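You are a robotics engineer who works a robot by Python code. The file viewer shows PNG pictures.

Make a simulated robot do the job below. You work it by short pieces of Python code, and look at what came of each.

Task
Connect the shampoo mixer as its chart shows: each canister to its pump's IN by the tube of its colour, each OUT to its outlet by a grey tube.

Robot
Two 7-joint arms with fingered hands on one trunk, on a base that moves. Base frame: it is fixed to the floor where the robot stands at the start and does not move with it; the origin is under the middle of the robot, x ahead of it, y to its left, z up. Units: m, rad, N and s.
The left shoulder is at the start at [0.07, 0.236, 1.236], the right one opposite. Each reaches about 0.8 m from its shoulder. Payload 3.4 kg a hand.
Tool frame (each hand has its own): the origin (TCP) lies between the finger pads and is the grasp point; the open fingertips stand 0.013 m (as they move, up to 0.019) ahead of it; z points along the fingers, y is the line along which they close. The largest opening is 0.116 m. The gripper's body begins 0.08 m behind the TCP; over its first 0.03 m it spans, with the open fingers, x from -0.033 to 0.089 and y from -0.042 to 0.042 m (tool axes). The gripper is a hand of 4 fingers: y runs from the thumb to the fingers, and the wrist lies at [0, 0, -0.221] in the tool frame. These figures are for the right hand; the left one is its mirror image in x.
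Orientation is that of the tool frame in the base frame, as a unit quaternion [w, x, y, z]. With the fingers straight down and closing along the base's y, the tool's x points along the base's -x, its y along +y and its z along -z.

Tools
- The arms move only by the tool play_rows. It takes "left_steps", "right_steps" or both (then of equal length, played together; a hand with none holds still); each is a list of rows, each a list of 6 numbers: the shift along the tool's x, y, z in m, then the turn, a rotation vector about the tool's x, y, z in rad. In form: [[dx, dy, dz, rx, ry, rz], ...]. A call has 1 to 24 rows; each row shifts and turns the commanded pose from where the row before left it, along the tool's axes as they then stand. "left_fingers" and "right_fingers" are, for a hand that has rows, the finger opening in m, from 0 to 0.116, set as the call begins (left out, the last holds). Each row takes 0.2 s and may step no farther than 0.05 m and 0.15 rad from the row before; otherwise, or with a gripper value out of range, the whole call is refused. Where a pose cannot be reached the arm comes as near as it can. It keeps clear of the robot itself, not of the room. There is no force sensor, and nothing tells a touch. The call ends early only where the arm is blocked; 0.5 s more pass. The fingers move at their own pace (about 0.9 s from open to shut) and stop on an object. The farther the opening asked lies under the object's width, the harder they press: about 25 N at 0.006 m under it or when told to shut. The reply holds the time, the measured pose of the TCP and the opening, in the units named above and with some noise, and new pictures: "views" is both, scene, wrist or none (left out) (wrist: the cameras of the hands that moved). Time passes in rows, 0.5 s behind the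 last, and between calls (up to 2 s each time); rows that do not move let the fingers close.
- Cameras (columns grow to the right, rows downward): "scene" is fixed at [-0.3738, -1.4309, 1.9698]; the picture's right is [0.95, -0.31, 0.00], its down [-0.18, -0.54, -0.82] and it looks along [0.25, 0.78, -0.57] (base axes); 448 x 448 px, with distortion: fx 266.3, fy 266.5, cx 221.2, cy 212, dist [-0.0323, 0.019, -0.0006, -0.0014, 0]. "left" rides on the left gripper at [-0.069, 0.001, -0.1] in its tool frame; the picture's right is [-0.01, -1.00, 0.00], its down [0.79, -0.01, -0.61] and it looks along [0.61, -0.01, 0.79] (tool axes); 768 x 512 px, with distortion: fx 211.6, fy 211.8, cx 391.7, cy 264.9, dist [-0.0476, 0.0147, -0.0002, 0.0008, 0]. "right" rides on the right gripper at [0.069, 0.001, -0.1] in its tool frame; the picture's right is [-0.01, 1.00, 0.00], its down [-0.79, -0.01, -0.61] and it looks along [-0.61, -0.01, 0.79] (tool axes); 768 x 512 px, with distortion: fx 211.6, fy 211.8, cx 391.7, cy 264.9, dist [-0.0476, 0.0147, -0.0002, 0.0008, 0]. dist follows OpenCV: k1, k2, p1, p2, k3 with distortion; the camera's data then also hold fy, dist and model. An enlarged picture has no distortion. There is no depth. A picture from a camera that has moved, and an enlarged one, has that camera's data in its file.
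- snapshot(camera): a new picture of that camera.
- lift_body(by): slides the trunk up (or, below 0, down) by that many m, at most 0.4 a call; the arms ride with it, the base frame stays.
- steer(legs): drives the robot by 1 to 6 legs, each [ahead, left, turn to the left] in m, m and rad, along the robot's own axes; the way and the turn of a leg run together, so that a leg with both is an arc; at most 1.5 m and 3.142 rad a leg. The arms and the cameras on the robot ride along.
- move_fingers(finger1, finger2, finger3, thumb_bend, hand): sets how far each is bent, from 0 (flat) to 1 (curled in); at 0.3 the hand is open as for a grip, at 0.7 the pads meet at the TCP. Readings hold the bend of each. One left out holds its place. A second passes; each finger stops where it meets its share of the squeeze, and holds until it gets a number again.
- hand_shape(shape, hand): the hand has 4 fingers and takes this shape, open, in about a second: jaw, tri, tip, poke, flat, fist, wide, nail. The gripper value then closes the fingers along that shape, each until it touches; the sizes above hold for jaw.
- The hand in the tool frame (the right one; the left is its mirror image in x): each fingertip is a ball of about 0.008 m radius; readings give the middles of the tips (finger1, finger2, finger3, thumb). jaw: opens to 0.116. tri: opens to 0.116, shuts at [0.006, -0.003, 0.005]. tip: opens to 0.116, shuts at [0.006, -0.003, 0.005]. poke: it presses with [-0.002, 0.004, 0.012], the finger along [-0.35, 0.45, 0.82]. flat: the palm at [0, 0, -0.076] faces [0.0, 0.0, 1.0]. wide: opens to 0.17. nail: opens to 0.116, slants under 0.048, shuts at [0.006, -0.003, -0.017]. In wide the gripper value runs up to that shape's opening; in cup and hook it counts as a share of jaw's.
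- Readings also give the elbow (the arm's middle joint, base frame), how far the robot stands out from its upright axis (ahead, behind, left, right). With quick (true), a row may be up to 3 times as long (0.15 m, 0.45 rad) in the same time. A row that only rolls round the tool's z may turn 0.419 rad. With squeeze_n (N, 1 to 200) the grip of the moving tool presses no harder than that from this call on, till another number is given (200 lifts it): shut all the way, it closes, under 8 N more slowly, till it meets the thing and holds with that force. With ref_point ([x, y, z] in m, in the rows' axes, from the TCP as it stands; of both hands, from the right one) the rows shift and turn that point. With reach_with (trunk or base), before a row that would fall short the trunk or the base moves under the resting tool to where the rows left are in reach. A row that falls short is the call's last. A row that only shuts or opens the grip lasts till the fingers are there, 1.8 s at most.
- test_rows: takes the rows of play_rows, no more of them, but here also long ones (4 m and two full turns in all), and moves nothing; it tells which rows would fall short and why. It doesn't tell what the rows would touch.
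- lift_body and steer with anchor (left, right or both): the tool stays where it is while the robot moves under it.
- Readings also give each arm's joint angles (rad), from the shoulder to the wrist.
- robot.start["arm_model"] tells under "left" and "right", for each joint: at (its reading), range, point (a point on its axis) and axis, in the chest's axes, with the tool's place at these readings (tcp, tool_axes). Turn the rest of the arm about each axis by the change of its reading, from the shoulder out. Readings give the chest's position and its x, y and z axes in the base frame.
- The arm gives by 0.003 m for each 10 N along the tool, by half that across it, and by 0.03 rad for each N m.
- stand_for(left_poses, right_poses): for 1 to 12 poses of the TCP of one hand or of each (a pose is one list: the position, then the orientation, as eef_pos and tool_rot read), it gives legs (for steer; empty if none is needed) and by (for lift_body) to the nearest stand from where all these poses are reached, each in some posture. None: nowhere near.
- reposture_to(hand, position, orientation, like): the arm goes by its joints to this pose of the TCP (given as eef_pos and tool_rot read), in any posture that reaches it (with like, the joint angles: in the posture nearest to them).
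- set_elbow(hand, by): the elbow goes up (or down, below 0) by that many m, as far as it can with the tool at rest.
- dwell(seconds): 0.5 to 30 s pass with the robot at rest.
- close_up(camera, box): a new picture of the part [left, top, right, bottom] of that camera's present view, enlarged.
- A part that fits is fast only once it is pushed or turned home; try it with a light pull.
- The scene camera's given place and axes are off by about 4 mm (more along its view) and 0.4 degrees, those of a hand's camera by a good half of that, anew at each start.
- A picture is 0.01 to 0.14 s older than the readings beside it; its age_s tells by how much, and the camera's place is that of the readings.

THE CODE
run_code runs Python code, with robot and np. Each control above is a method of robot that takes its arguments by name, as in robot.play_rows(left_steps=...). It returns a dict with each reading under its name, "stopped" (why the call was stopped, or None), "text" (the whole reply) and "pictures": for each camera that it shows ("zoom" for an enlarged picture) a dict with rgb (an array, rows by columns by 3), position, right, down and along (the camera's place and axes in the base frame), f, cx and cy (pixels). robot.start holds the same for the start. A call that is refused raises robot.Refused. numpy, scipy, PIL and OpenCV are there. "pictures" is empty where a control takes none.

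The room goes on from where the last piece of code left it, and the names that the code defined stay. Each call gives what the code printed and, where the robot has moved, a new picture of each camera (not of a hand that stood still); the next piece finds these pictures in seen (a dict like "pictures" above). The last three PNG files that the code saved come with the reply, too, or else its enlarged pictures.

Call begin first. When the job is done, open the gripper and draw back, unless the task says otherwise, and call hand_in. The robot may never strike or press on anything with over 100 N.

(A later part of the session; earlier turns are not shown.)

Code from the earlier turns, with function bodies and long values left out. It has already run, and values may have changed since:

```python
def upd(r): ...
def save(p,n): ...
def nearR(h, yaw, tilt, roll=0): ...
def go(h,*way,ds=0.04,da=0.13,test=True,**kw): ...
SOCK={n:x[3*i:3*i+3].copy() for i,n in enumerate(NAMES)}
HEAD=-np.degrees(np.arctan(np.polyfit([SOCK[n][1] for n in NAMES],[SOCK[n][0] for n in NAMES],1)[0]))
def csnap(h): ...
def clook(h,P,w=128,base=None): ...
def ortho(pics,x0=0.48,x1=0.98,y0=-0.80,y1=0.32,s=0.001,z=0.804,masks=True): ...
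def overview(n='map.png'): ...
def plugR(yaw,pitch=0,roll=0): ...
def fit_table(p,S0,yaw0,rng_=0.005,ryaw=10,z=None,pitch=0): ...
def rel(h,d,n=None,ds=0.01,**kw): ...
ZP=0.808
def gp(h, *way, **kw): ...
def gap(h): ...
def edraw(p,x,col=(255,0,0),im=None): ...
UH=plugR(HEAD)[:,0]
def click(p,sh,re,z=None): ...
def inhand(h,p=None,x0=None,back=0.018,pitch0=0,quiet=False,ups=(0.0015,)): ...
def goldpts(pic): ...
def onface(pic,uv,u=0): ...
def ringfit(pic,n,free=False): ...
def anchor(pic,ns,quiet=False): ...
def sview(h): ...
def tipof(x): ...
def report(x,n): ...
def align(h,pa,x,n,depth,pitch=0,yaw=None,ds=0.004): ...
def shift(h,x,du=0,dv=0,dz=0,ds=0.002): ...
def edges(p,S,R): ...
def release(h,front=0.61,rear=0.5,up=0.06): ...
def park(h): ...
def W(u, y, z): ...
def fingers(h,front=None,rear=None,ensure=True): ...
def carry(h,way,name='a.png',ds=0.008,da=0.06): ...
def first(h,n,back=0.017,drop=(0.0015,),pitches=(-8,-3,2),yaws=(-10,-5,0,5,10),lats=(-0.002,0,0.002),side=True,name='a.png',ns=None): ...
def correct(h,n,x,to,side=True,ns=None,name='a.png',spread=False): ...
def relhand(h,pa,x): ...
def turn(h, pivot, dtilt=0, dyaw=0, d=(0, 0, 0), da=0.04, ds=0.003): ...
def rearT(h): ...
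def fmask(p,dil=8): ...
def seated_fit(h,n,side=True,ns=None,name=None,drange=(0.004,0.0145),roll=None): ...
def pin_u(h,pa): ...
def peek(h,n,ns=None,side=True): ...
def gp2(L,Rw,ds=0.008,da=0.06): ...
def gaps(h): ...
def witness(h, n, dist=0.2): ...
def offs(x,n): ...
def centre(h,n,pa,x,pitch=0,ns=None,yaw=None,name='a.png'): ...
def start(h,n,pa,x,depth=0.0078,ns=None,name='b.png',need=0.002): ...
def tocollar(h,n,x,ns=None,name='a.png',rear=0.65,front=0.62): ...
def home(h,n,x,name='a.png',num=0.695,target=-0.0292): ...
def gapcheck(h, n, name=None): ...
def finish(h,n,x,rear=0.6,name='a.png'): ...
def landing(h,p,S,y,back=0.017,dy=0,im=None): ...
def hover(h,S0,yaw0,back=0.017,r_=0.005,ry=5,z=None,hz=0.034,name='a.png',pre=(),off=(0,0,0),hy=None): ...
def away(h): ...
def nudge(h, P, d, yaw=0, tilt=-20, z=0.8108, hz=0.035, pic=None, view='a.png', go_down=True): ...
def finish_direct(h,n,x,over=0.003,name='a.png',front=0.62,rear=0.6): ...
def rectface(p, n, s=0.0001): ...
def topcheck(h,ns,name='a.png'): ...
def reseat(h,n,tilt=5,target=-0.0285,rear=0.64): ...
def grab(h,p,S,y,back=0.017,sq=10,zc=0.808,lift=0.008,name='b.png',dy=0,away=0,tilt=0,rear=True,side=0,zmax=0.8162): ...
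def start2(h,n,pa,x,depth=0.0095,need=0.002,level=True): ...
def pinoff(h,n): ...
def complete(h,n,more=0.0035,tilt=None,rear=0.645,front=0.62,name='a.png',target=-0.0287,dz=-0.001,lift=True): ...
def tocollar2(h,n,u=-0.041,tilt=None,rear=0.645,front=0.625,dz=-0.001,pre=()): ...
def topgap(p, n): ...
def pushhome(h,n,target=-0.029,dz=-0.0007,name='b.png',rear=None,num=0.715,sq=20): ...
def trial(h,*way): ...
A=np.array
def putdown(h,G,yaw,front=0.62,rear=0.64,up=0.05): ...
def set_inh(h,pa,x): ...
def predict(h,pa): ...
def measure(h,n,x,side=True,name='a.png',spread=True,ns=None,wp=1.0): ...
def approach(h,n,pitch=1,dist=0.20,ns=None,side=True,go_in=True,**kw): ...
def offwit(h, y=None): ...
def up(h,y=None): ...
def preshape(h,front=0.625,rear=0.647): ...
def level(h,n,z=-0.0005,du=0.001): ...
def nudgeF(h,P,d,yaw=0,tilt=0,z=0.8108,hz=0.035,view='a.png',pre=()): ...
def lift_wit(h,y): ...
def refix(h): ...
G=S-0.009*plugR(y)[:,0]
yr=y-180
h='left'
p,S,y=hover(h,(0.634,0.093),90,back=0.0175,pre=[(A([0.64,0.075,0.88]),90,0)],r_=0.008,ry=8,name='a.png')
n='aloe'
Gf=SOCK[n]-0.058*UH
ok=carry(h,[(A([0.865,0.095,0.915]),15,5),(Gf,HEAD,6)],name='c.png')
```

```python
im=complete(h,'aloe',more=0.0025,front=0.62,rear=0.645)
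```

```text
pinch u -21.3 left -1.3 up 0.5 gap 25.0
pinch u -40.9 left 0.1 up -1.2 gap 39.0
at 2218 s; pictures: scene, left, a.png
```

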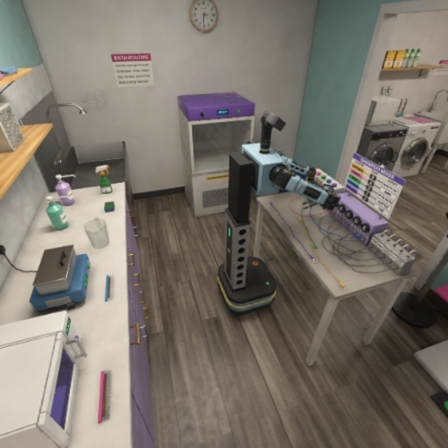

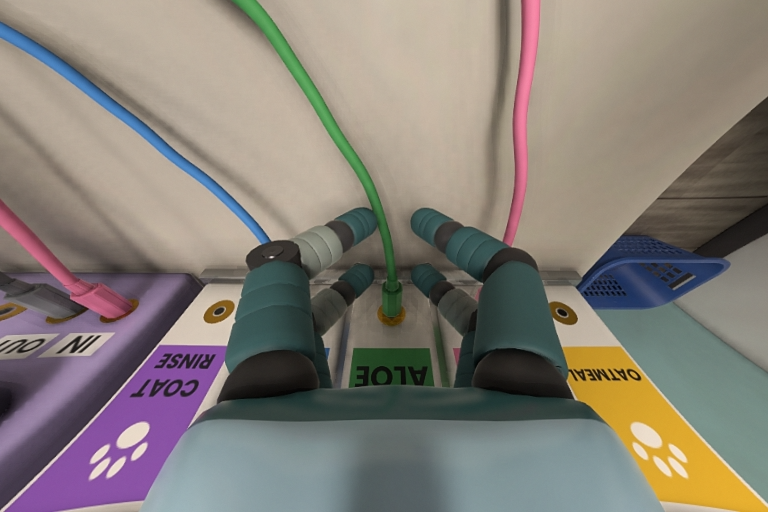

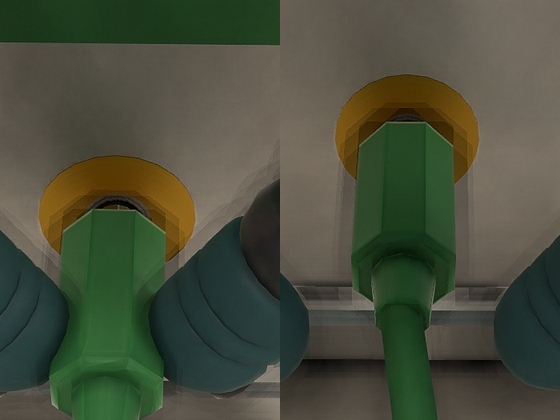

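```python
im=pushhome(h,'aloe')
go('left',(A([0.78,0.10,0.95]),nearR('left',0,5)),(A([0.72,0.16,1.03]),nearR('left',0,-5)));fingers('left',0,0)
offwit('right',-0.30)
r=upd(robot.steer(legs=[[0,-0.10,0]]));print(r['robot x, y, heading'])
h='right'
gp(h,(A([0.64,-0.41,0.93]),-60,0))
preshape(h,0.632,0.65)
p,S,y=hover(h,(0.60,-0.44),-103,back=0.018,pre=[(A([0.61,-0.425,0.88]),-100,0)],r_=0.01,ry=10,name='a.png')
```

```text
left bend [0.64, 0.69, 0.69, 0.64] tips [[-0.019, 0.0168, 0.0048], [0.0192, 0.0105, 0.0055], [0.0192, -0.0101, 0.0053], [-0.0197, -0.017, 0.0046]]
[(-40.8, 20.6), (-38.7, 20.3), (-35.3, 17.4), (-31.5, 17.4), (-29.5, 17.4), (-29.3, 17.8), (-29.0, 17.8), (-28.3, 18.5)]
pinch u -28.3 left 0.3 up -0.7 gap 18.5
pinch u -29.3 left -0.1 up -0.3 gap 18.5
go err (array([0.0017, 0.0006, 0.0027]), array([ 0.01  , -0.1852,  0.229 ]))
[0.3103, -0.1439, 0.002]
pre [0.65, 0.63, 0.63, 0.65] (np.float64(0.0374), np.float64(0.03))
plug [ 0.5886 -0.4336  0.808 ] -101.8 score 0.43 shift [-0.0114  0.0064  0.    ]
at 2261 s; pictures: scene, right, left, b.png, a.png
```

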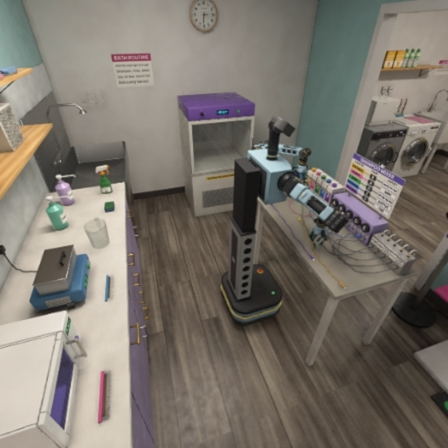

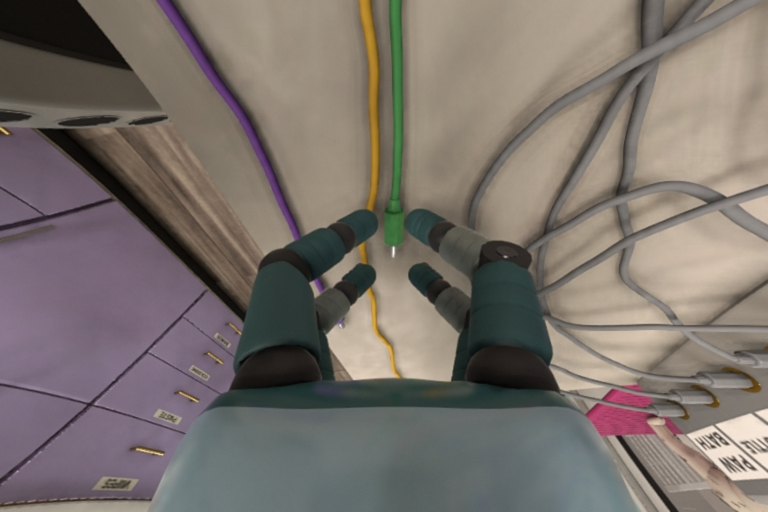

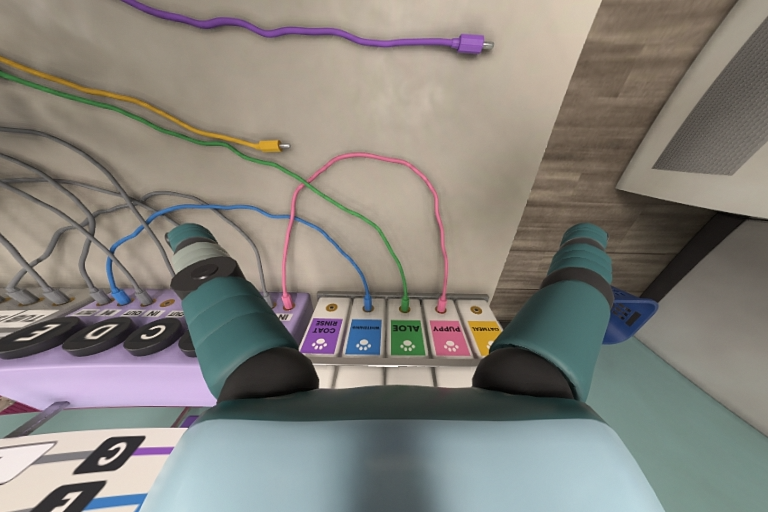

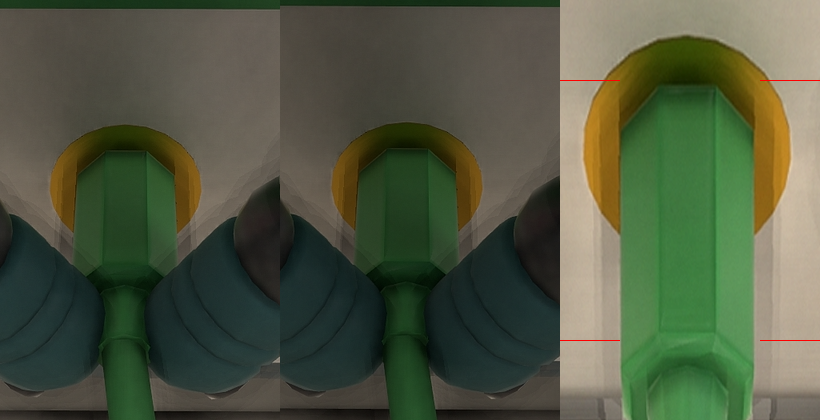

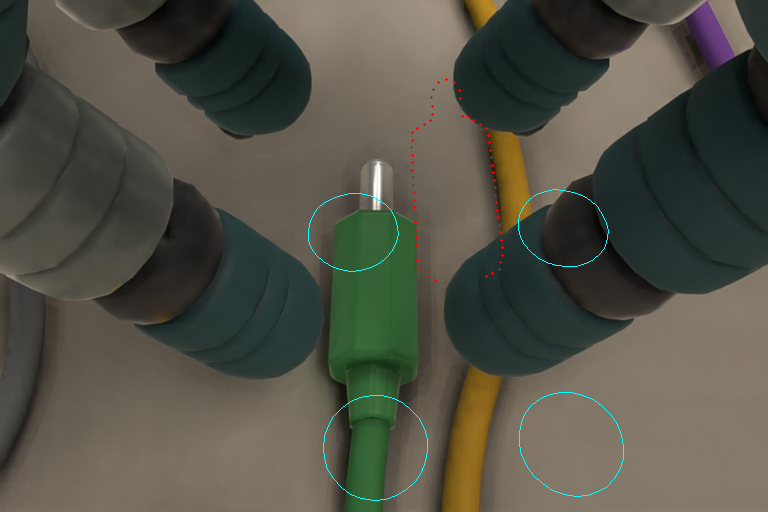

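```python
S0,y0=click(p,A([376.,232]),A([373.,370]));S,y,s=fit_table(p,S0,y0,0.004,5);print(S,y,s)
save(landing(h,p,S,y,0.018),'b.png')
C_=S-0.014*plugR(y)[:,0];lat=plugR(y)[:,1]
rel(h,[0,0,0.03],ds=0.015)
fingers(h,0.685,0.60)
nudgeF(h,(C_-0.019*lat)[:2],(0.029*lat)[:2],yaw=y+90,tilt=-3,z=0.8152,pre=[(A([C_[0],C_[1],0.87]),-50,0)])
preshape(h,0.628,0.648)
S1=S+0.025*lat
p,S,y=hover(h,S1[:2],y+5,back=0.018,pre=[(A([S1[0],S1[1]+0.018,0.86]),-55,0)],r_=0.008,ry=12,name='c.png')
```

```text
[ 0.6064 -0.4176  0.808 ] -103.79511214929099 0.6743102073669434
front pair at [ 0.5918 -0.3997  0.8161]
pre [0.64, 0.62, 0.62, 0.64] (np.float64(0.0387), np.float64(0.0342))
plug [ 0.6324 -0.4228  0.808 ] -96.4 score 0.68 shift [0.0017 0.0007 0.    ]
at 2280 s; pictures: scene, right, b.png, a.png, c.png
```

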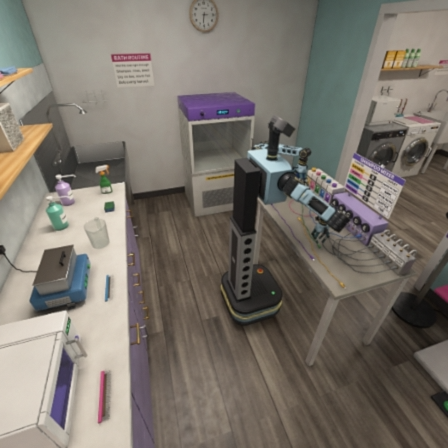

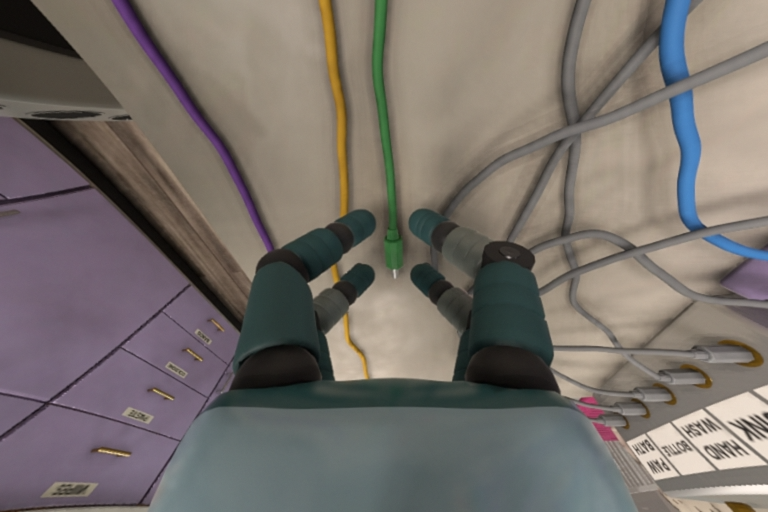

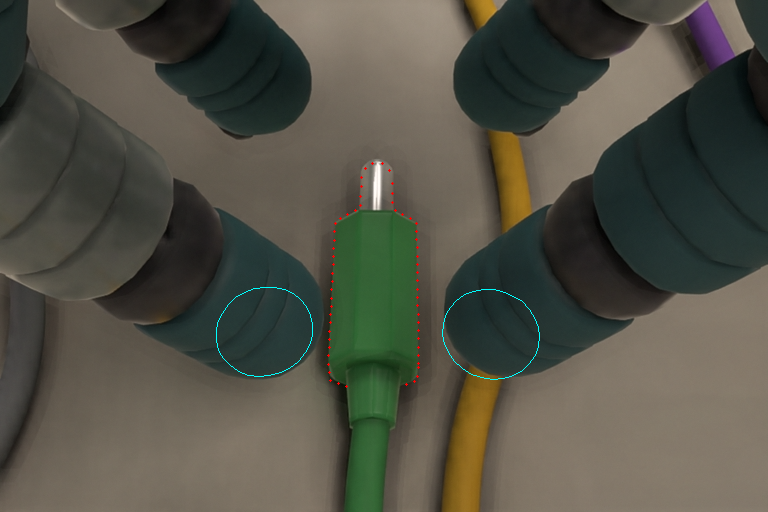

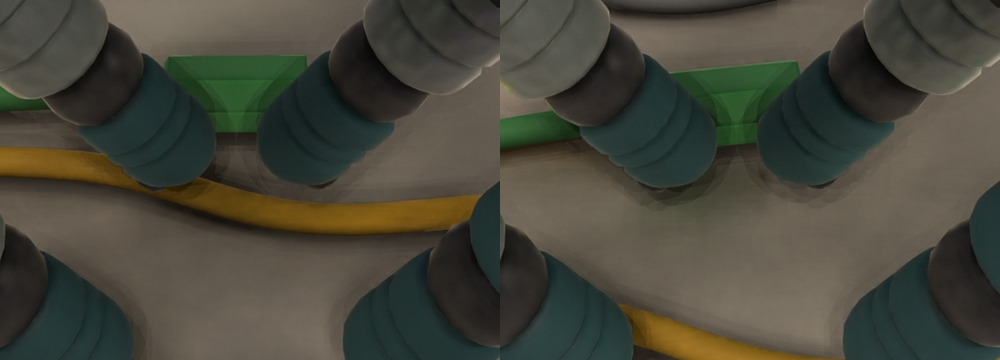

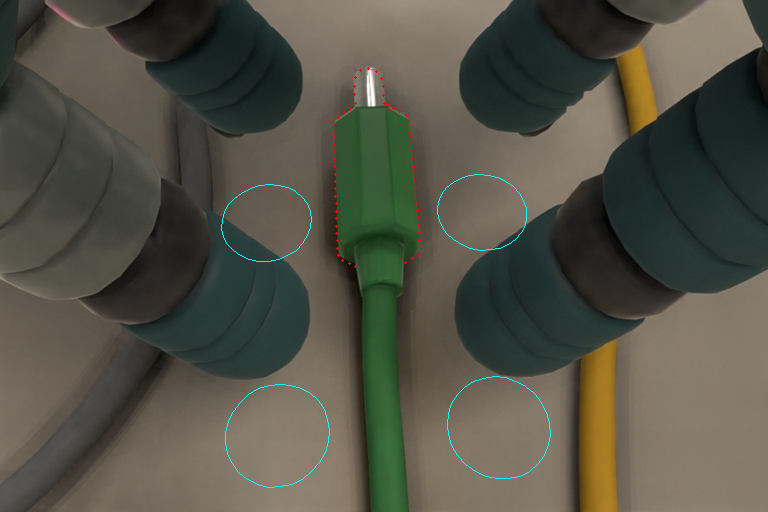

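```python
ok=grab(h,p,S,y,back=0.018,zmax=0.817,side=-0.001);print(ok)
n='Di';Gf=SOCK[n]-0.058*UH;Gf[2]=0.848
if ok and refix(h):
    ok=carry(h,[(A([0.645,-0.385,0.88]),-88,2),(A([0.72,-0.36,0.93]),-55,2),(A([0.81,-0.358,0.905]),-15,4),(A([0.86,-0.36,0.875]),HEAD,6),(Gf,HEAD,6)])
```

```text
right bend [0.7, 0.68, 0.66, 0.7] tips [[0.019, 0.007, 0.0064], [-0.0185, 0.0112, 0.0047], [-0.0187, -0.0131, 0.0048], [0.0198, -0.0087, 0.0055]]
tcp z 0.8142 0.8155 0.8144 gaps (np.float64(0.0243), np.float64(0.0157))
True
gaps 0.0243 0.0151 | go err (array([-0.0022,  0.0016,  0.002 ]), array([ 0.3333, -0.1067,  0.3893]))
gaps 0.0243 0.0151 | gaps 0.0243 0.0165 | gaps 0.0243 0.0146 | gaps 0.0243 0.0153 |
at 2301 s; pictures: scene, right, b.png, a.png
```

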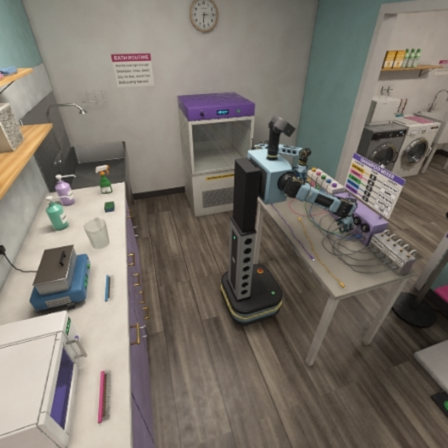

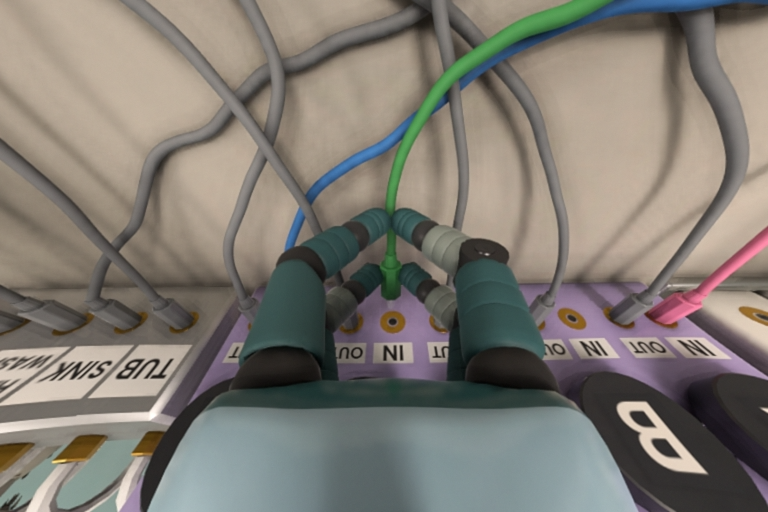

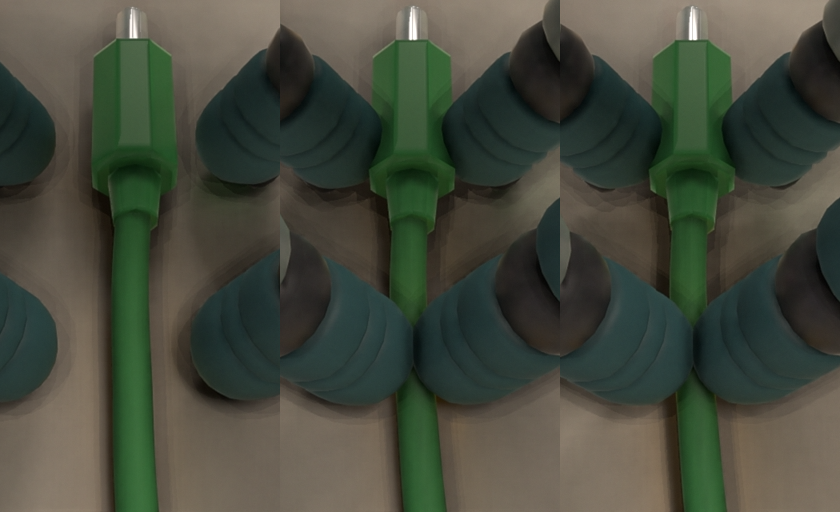

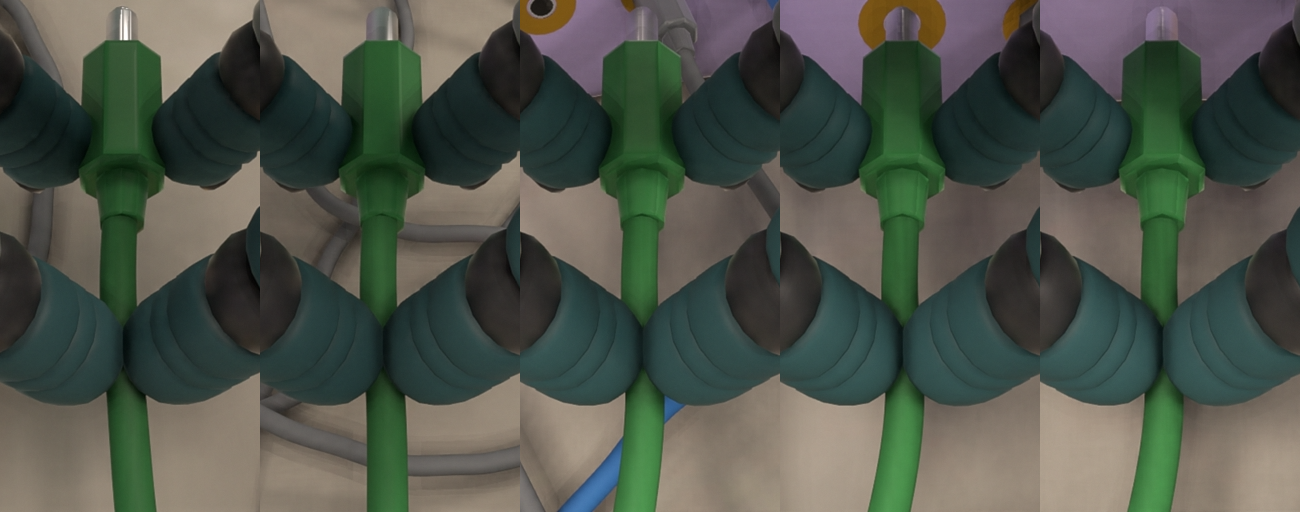

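```python
x,pa=approach(h,'Di',pitch=6,dist=0.20,ns=['Ci'],back=0.0178)
```

```text
tip depth -25.6 left -2.5 up 2.6 mm; yaw err -1.3 pitch 5.4 roll -4
rel. hand: yaw -1.3 pitch -0.4 | pinch back 17.5 side -0.1 above axis 0.8 mm, score 0.441
clear ('pump', np.float64(0.0138))
   pred -7.9 0.0 1.5 | tip depth -7.2 left 0.3 up 0.9 mm; yaw err 0.4 pitch 6.3 roll -4
   pred -2.2 -0.4 -0.4 | tip depth -1.7 left -0.2 up -0.3 mm; yaw err 0.2 pitch 6.8 roll -5
(np.float64(0.0243), np.float64(0.0153))
extra tilt 3.0 ('pump', np.float64(0.0027)) raise 1.9
pinch u -24.6 left 0.1 up -1.2 gap 24.2
depth by travel 7.2 (np.float64(0.0242), np.float64(0.015))
at 2314 s; pictures: scene, right, left, a.png, b.png
```

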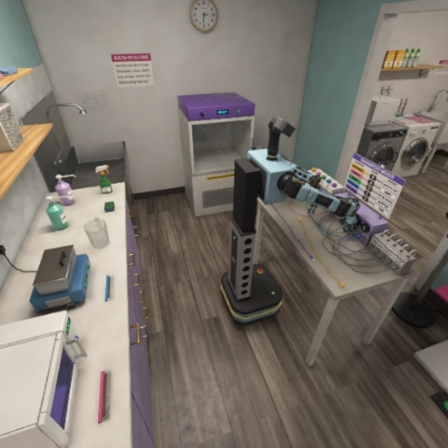

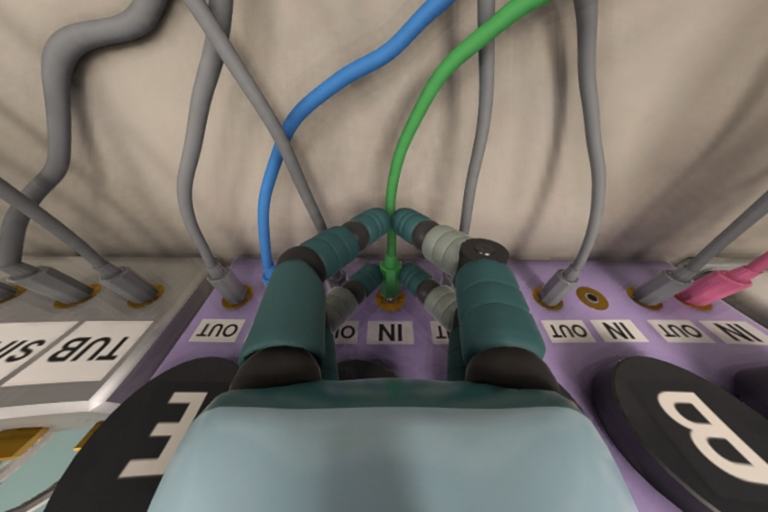

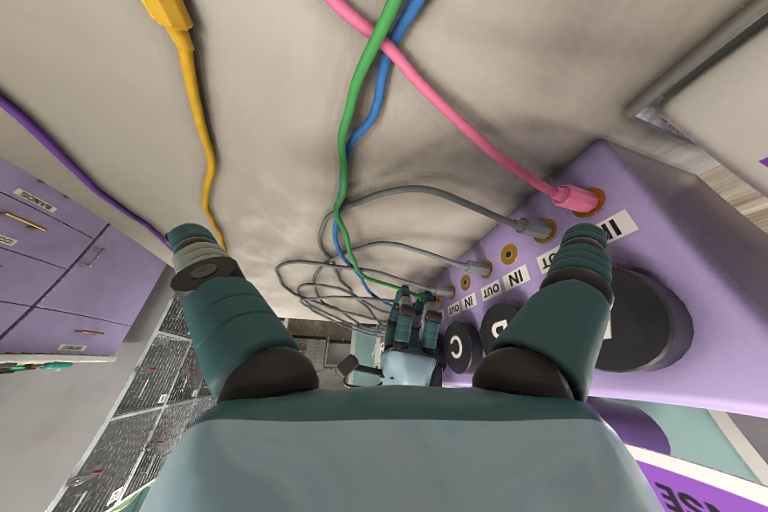

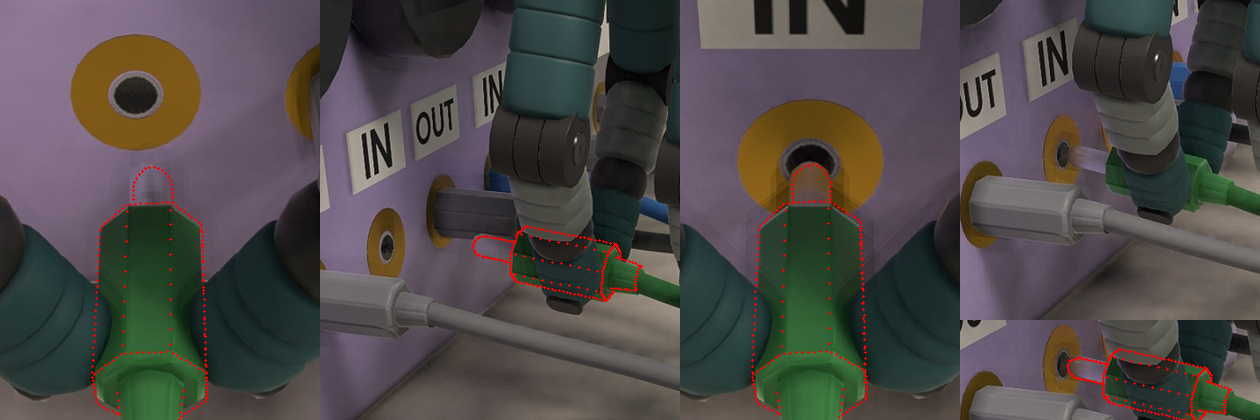

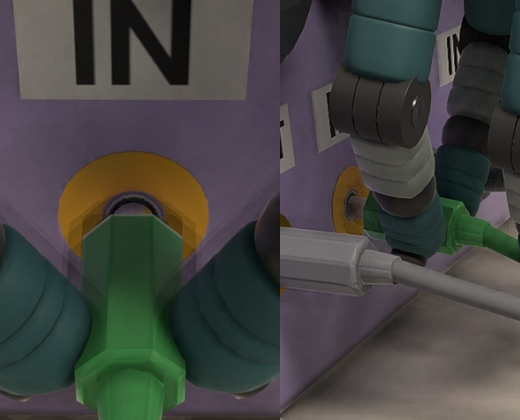

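```python
save(level(h,'Di',z=0.0002,du=0.001),'b.png')
im=complete(h,'Di',more=0.0025,front=0.632,rear=0.65)
```

```text
pinch u -23.7 left -0.0 up -0.4 gap 24.2
pinch u -22.7 left 0.0 up -0.3 gap 24.2
pinch u -41.2 left 0.0 up -0.6 gap 37.6
at 2324 s; pictures: scene, right, b.png, a.png
```

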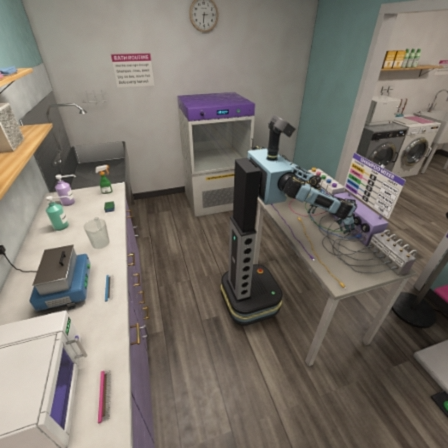

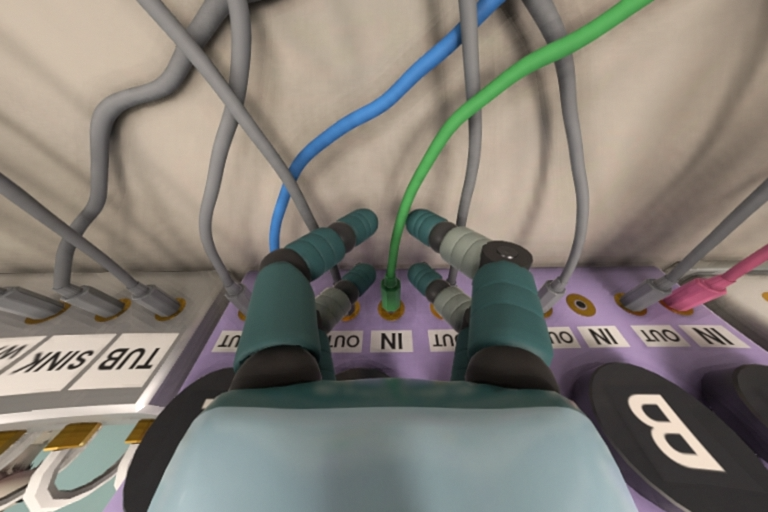

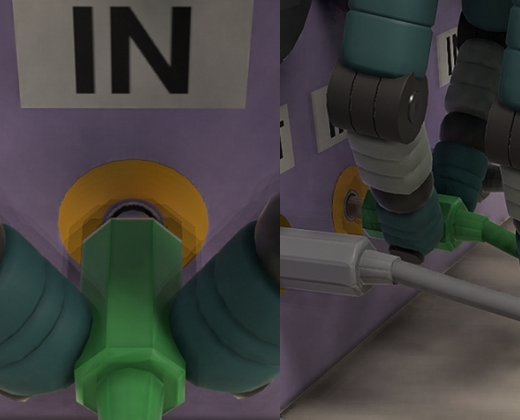

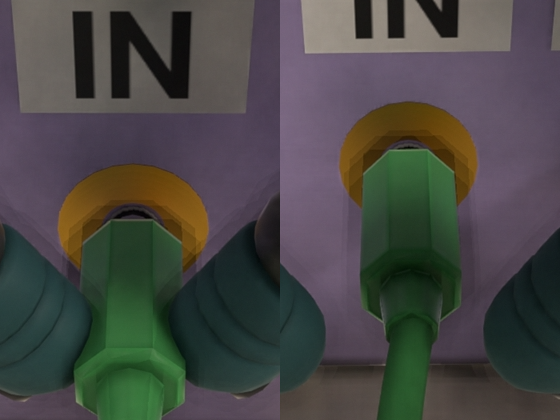

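```python
im=pushhome(h,'Di')
offwit('left',0.0)
go('right',(A([0.78,-0.36,0.95]),nearR('right',0,5)),(A([0.70,-0.50,1.03]),nearR('right',0,-8)));fingers('right',0,0)
r=upd(robot.steer(legs=[[0,0.08,0]]));print(r['robot x, y, heading'])
ps=overview()
h='left'
gp(h,(A([0.68,-0.08,0.94]),55,0))
preshape(h,0.62,0.645)
p,S,y=hover(h,(0.674,-0.088),90,back=0.0175,pre=[(A([0.675,-0.105,0.88]),90,0)],r_=0.008,ry=10,name='a.png')
```

```text
right bend [0.65, 0.69, 0.69, 0.65] tips [[0.019, 0.0153, 0.0049], [-0.0181, 0.0095, 0.0048], [-0.0188, -0.0093, 0.0053], [0.0192, -0.016, 0.0045]]
[(-41.2, 18.8), (-39.1, 18.8), (-36.3, 18.6), (-35.1, 17.9), (-30.6, 17.4), (-29.6, 16.9), (-29.3, 17.4), (-29.0, 17.4)]
pinch u -27.7 left 0.5 up -0.6 gap 19.2
pinch u -28.2 left 0.7 up -0.2 gap 21.6
[0.3088, -0.0676, -0.0]
pre [0.64, 0.62, 0.62, 0.64] (np.float64(0.0406), np.float64(0.0332))
plug [ 0.6737 -0.093   0.808 ] 91.0 score 0.70 shift [-0.0003 -0.005   0.    ]
at 2367 s; pictures: scene, right, left, b.png, map.png, a.png
```

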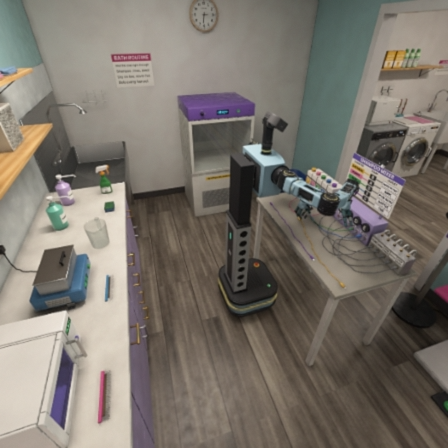

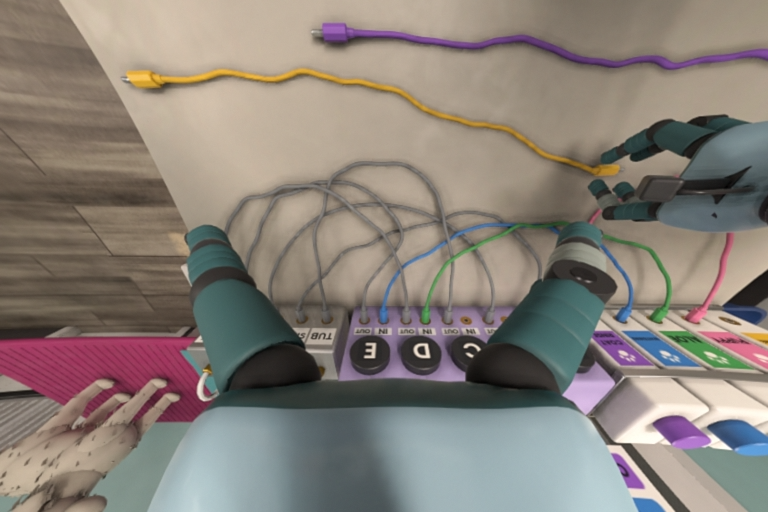

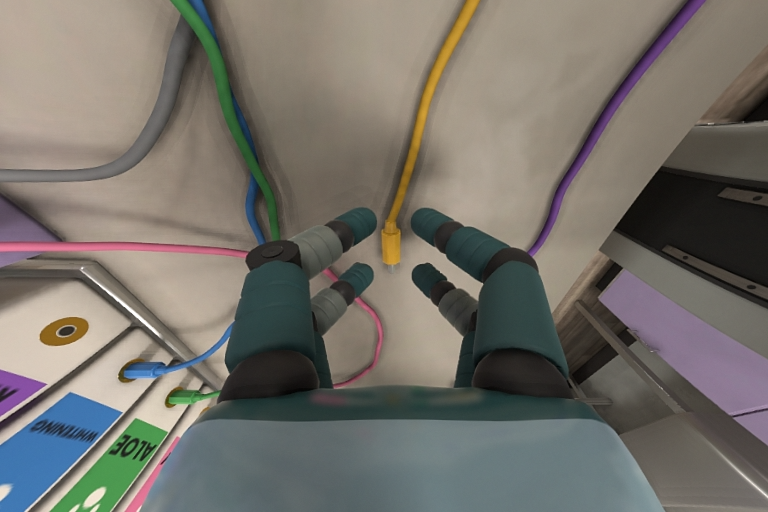

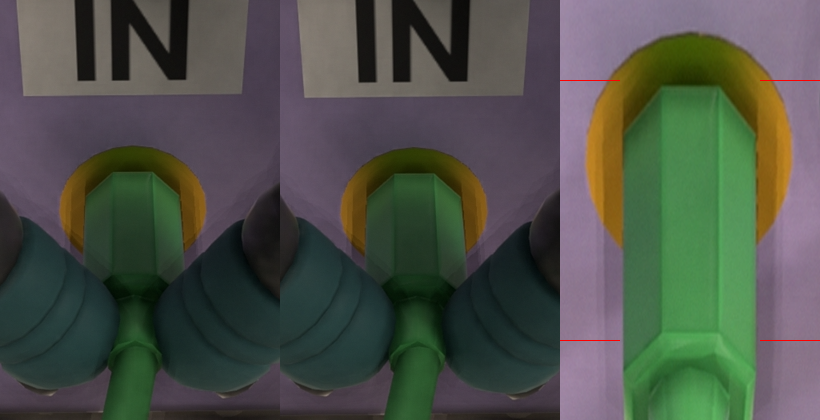

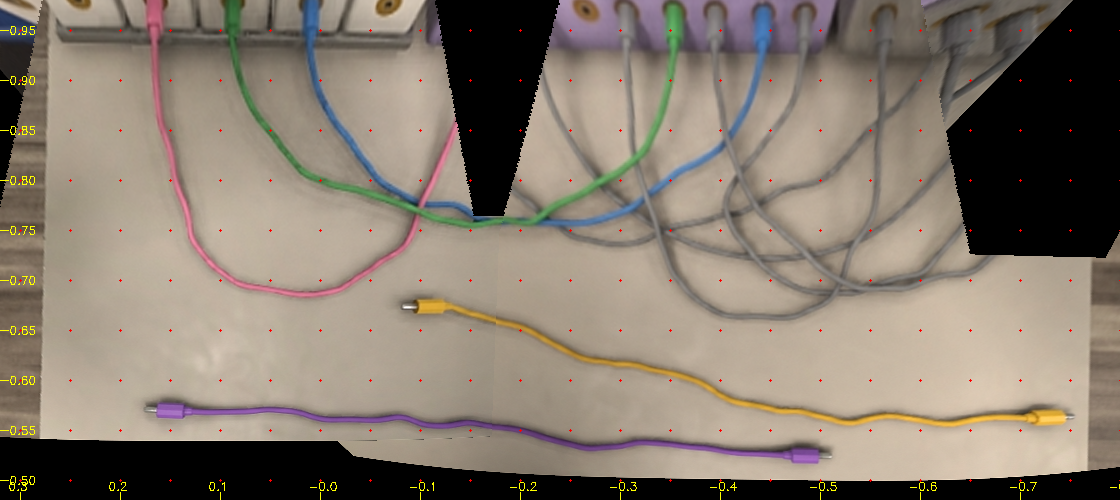

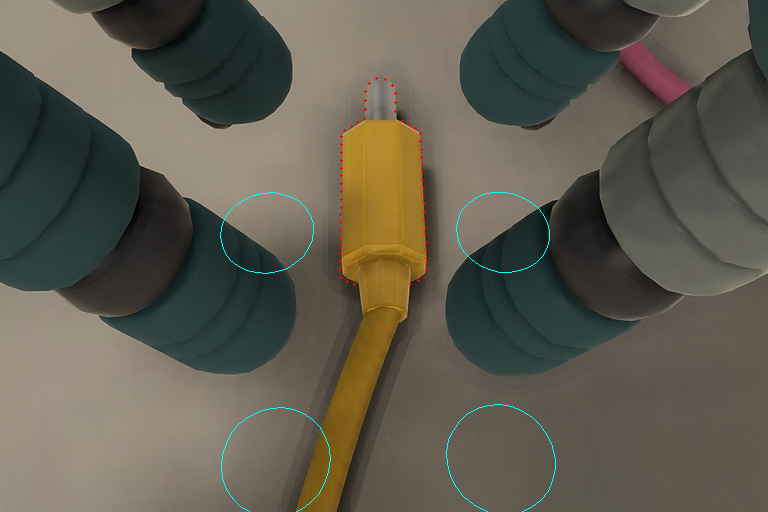

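```python
fingers(h,0.62,0.625)
p=clook(h,S-0.028*plugR(y)[:,0],170);S,y,s=fit_table(p,S,y,0.003,3)
ok=grab(h,p,S,y,back=0.0175,zmax=0.818,dy=-9);print(ok)
n='oat';Gf=SOCK[n]-0.058*UH;Gf[2]=0.848
if ok and refix(h):
    ok=carry(h,[(A([0.675,-0.08,0.87]),82,2),(A([0.69,0.07,0.91]),80,3),(A([0.75,0.18,0.92]),58,4),(A([0.84,0.222,0.895]),18,5),(Gf,HEAD,6)])
    save(ortho([csnap('right')],x0=0.50,x1=0.80,y0=-0.65,y1=-0.05),'map.png')
```

```text
left bend [0.69, 0.67, 0.67, 0.7] tips [[-0.0189, 0.0089, 0.0058], [0.0197, 0.0122, 0.0046], [0.0184, -0.0122, 0.0055], [-0.0193, -0.0097, 0.0057]]
tcp z 0.8139 0.8144 0.8148 gaps (np.float64(0.0244), np.float64(0.0186))
True
gaps 0.0244 0.0186 | gaps 0.0244 0.0186 | gaps 0.0244 0.0186 | gaps 0.0244 0.0186 | gaps 0.0244 0.0186 |
at 2392 s; pictures: scene, left, b.png, a.png, map.png
```

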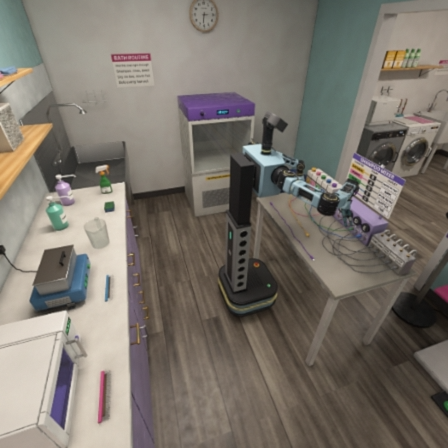

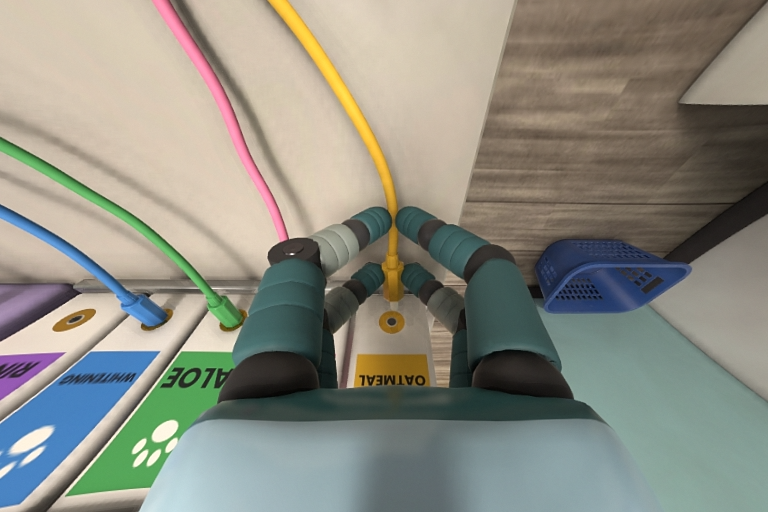

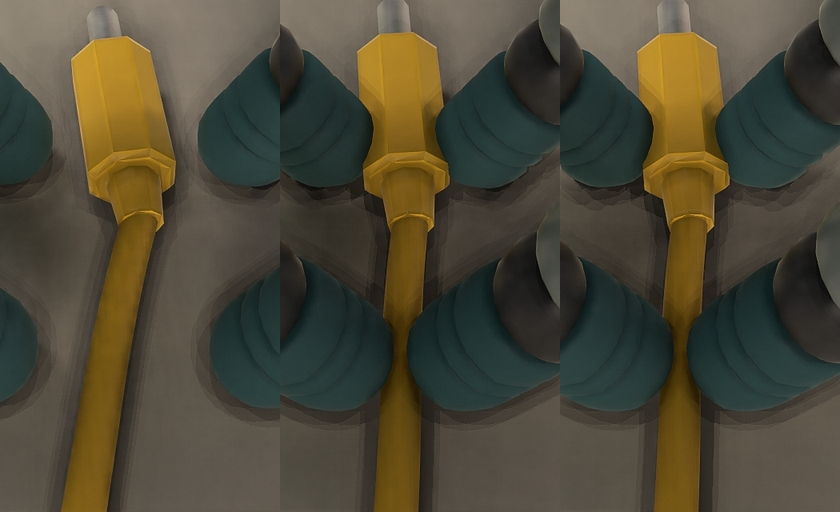

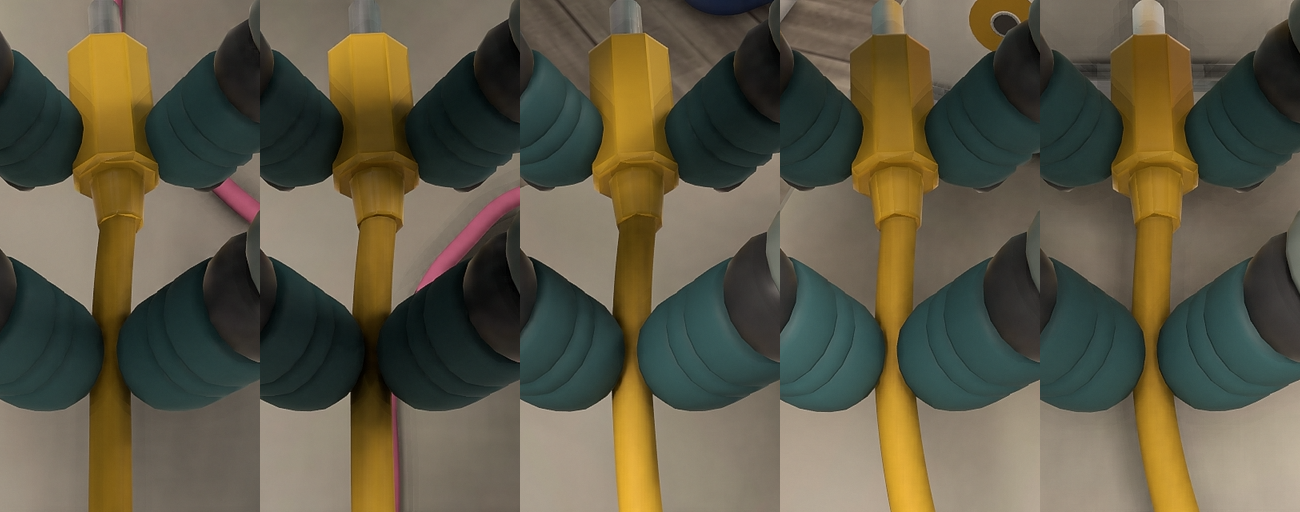

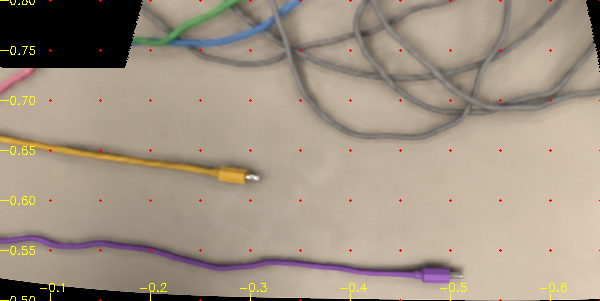

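```python
x,pa=approach(h,'oat',pitch=3,dist=0.20,ns=[],back=0.018)
```

```text
tip depth -26.0 left 2.7 up 4.5 mm; yaw err 2.4 pitch 7.4 roll -1
rel. hand: yaw 2.4 pitch 1.2 | pinch back 18.6 side -0.4 above axis 2.2 mm, score 0.505
clear ('rail', np.float64(0.0168))
   pred -6.0 -1.0 0.6 | tip depth -5.6 left -1.0 up 0.7 mm; yaw err -0.1 pitch 3.8 roll -1
   pred -2.8 -0.1 -0.3 | tip depth -2.4 left -0.1 up -0.5 mm; yaw err 0.0 pitch 3.2 roll -1
(np.float64(0.0244), np.float64(0.0186))
extra tilt 0.0 ('rail', np.float64(0.0024)) raise 0.5
pinch u -25.2 left -0.3 up 0.9 gap 24.7
depth by travel 7.9 (np.float64(0.0247), np.float64(0.0186))
at 2408 s; pictures: scene, right, left, a.png, b.png
```

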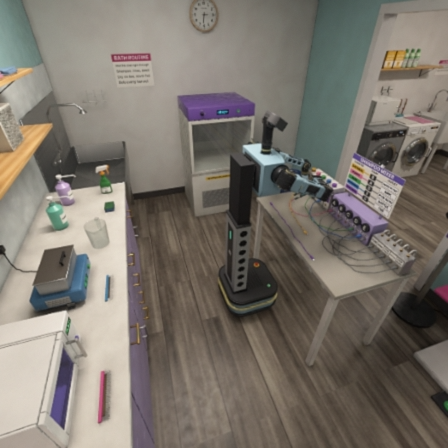

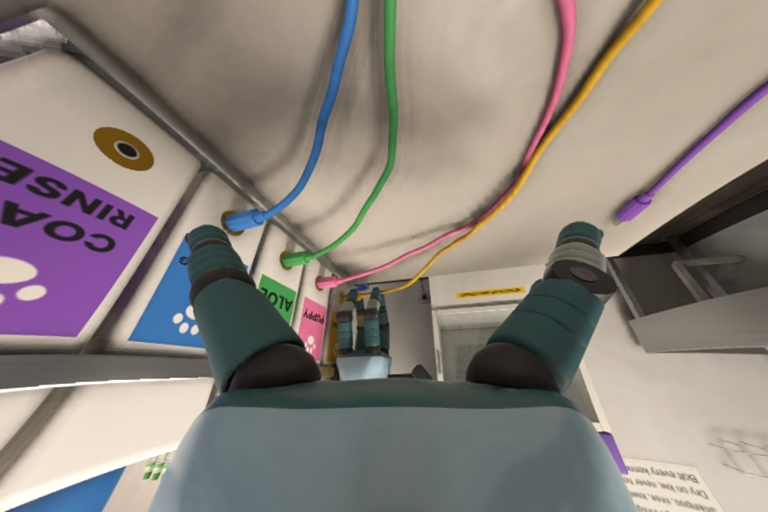

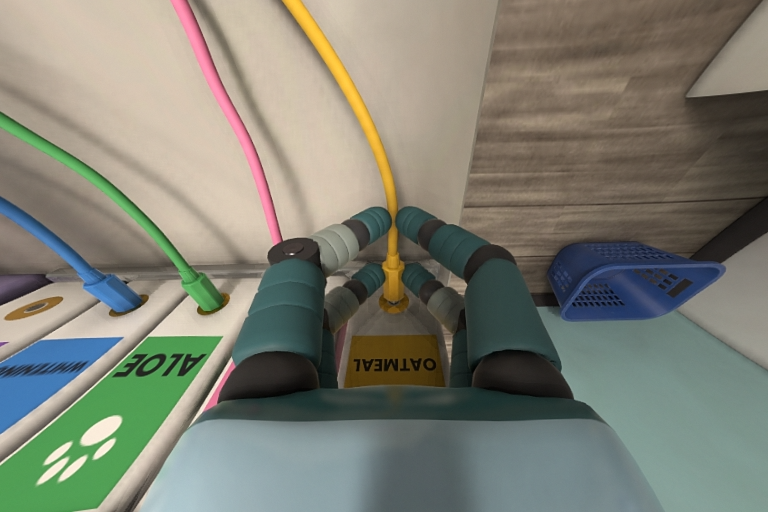

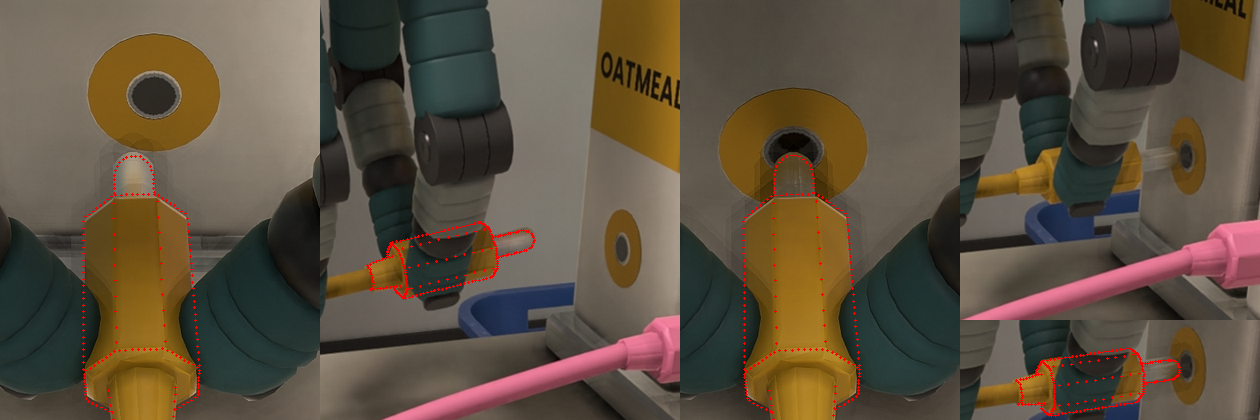

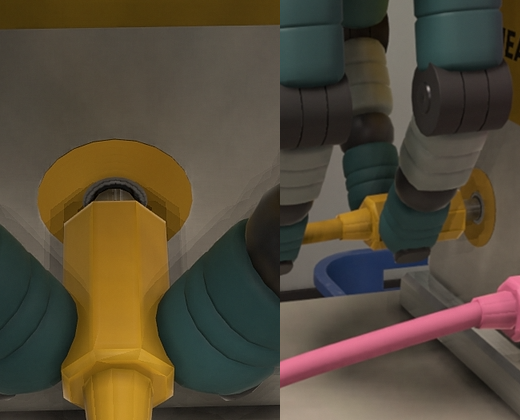

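```python
im=complete(h,'oat',more=0.0025,front=0.62,rear=0.645)
```

```text
pinch u -23.3 left -0.4 up 0.6 gap 24.7
pinch u -40.7 left -0.3 up -1.5 gap 38.3
at 2417 s; pictures: scene, left, a.png
```

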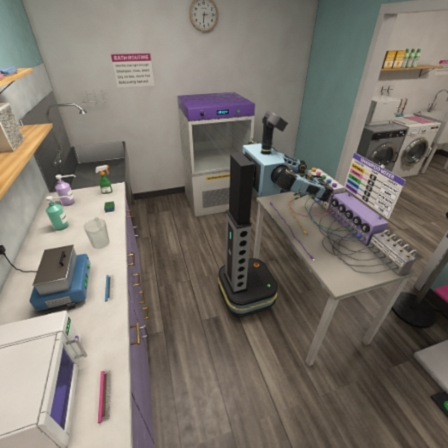

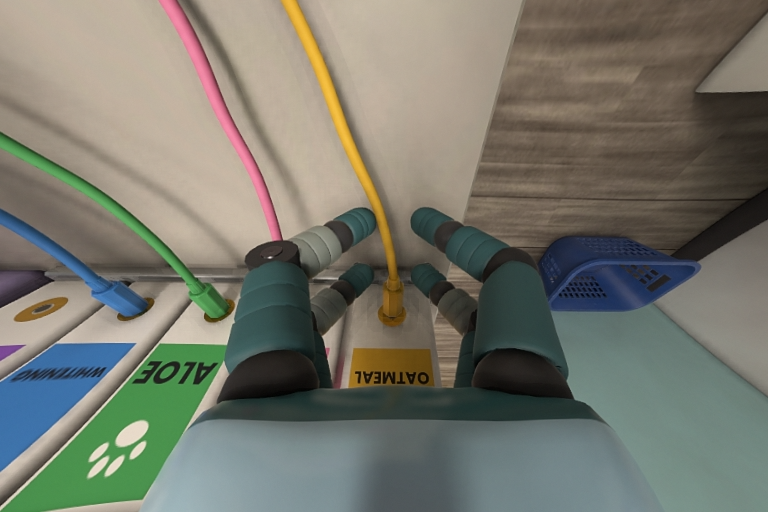

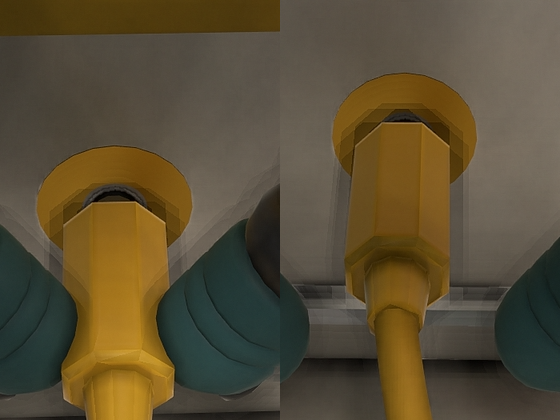

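```python
im=pushhome(h,'oat')
go('left',(A([0.78,0.22,0.95]),nearR('left',0,5)),(A([0.72,0.22,1.03]),nearR('left',0,-5)));fingers('left',0,0)
offwit('right',-0.25);upd(robot.dwell(seconds=0.5))
def findplug(h,S0,y0,w=200,r_=0.02,ry=15):
    p=clook(h,A([S0[0],S0[1],ZP]),w);best=None
    ax=plugR(y0)[:,0]
    for k in (-0.03,-0.015,0,0.015,0.03):
        S,y,s=fit_table(p,A([S0[0],S0[1],ZP])+k*ax,y0,0.01,ry)
        if best is None or s>best[2]: best=(S,y,s)
    print(best);return p,best[0],best[1]
p,S,y=findplug('right',(0.628,-0.275),-98)
save(edraw(p,np.r_[S,y,0,0]),'a.png')
```

```text
left bend [0.64, 0.69, 0.69, 0.64] tips [[-0.0194, 0.018, 0.004], [0.019, 0.0102, 0.005], [0.0197, -0.01, 0.0048], [-0.0185, -0.017, 0.0051]]
[(-40.6, 20.2), (-37.8, 19.3), (-35.2, 18.2), (-32.7, 18.2), (-29.7, 18.2), (-29.0, 18.2)]
pinch u -29.0 left 0.3 up -1.2 gap 18.2
pinch u -30.6 left -0.2 up -0.4 gap 18.1
(array([ 0.6282, -0.2689,  0.808 ]), np.float64(-94.63503021836716), np.float64(0.7016608715057373))
at 2447 s; pictures: scene, right, left, b.png, a.png
```

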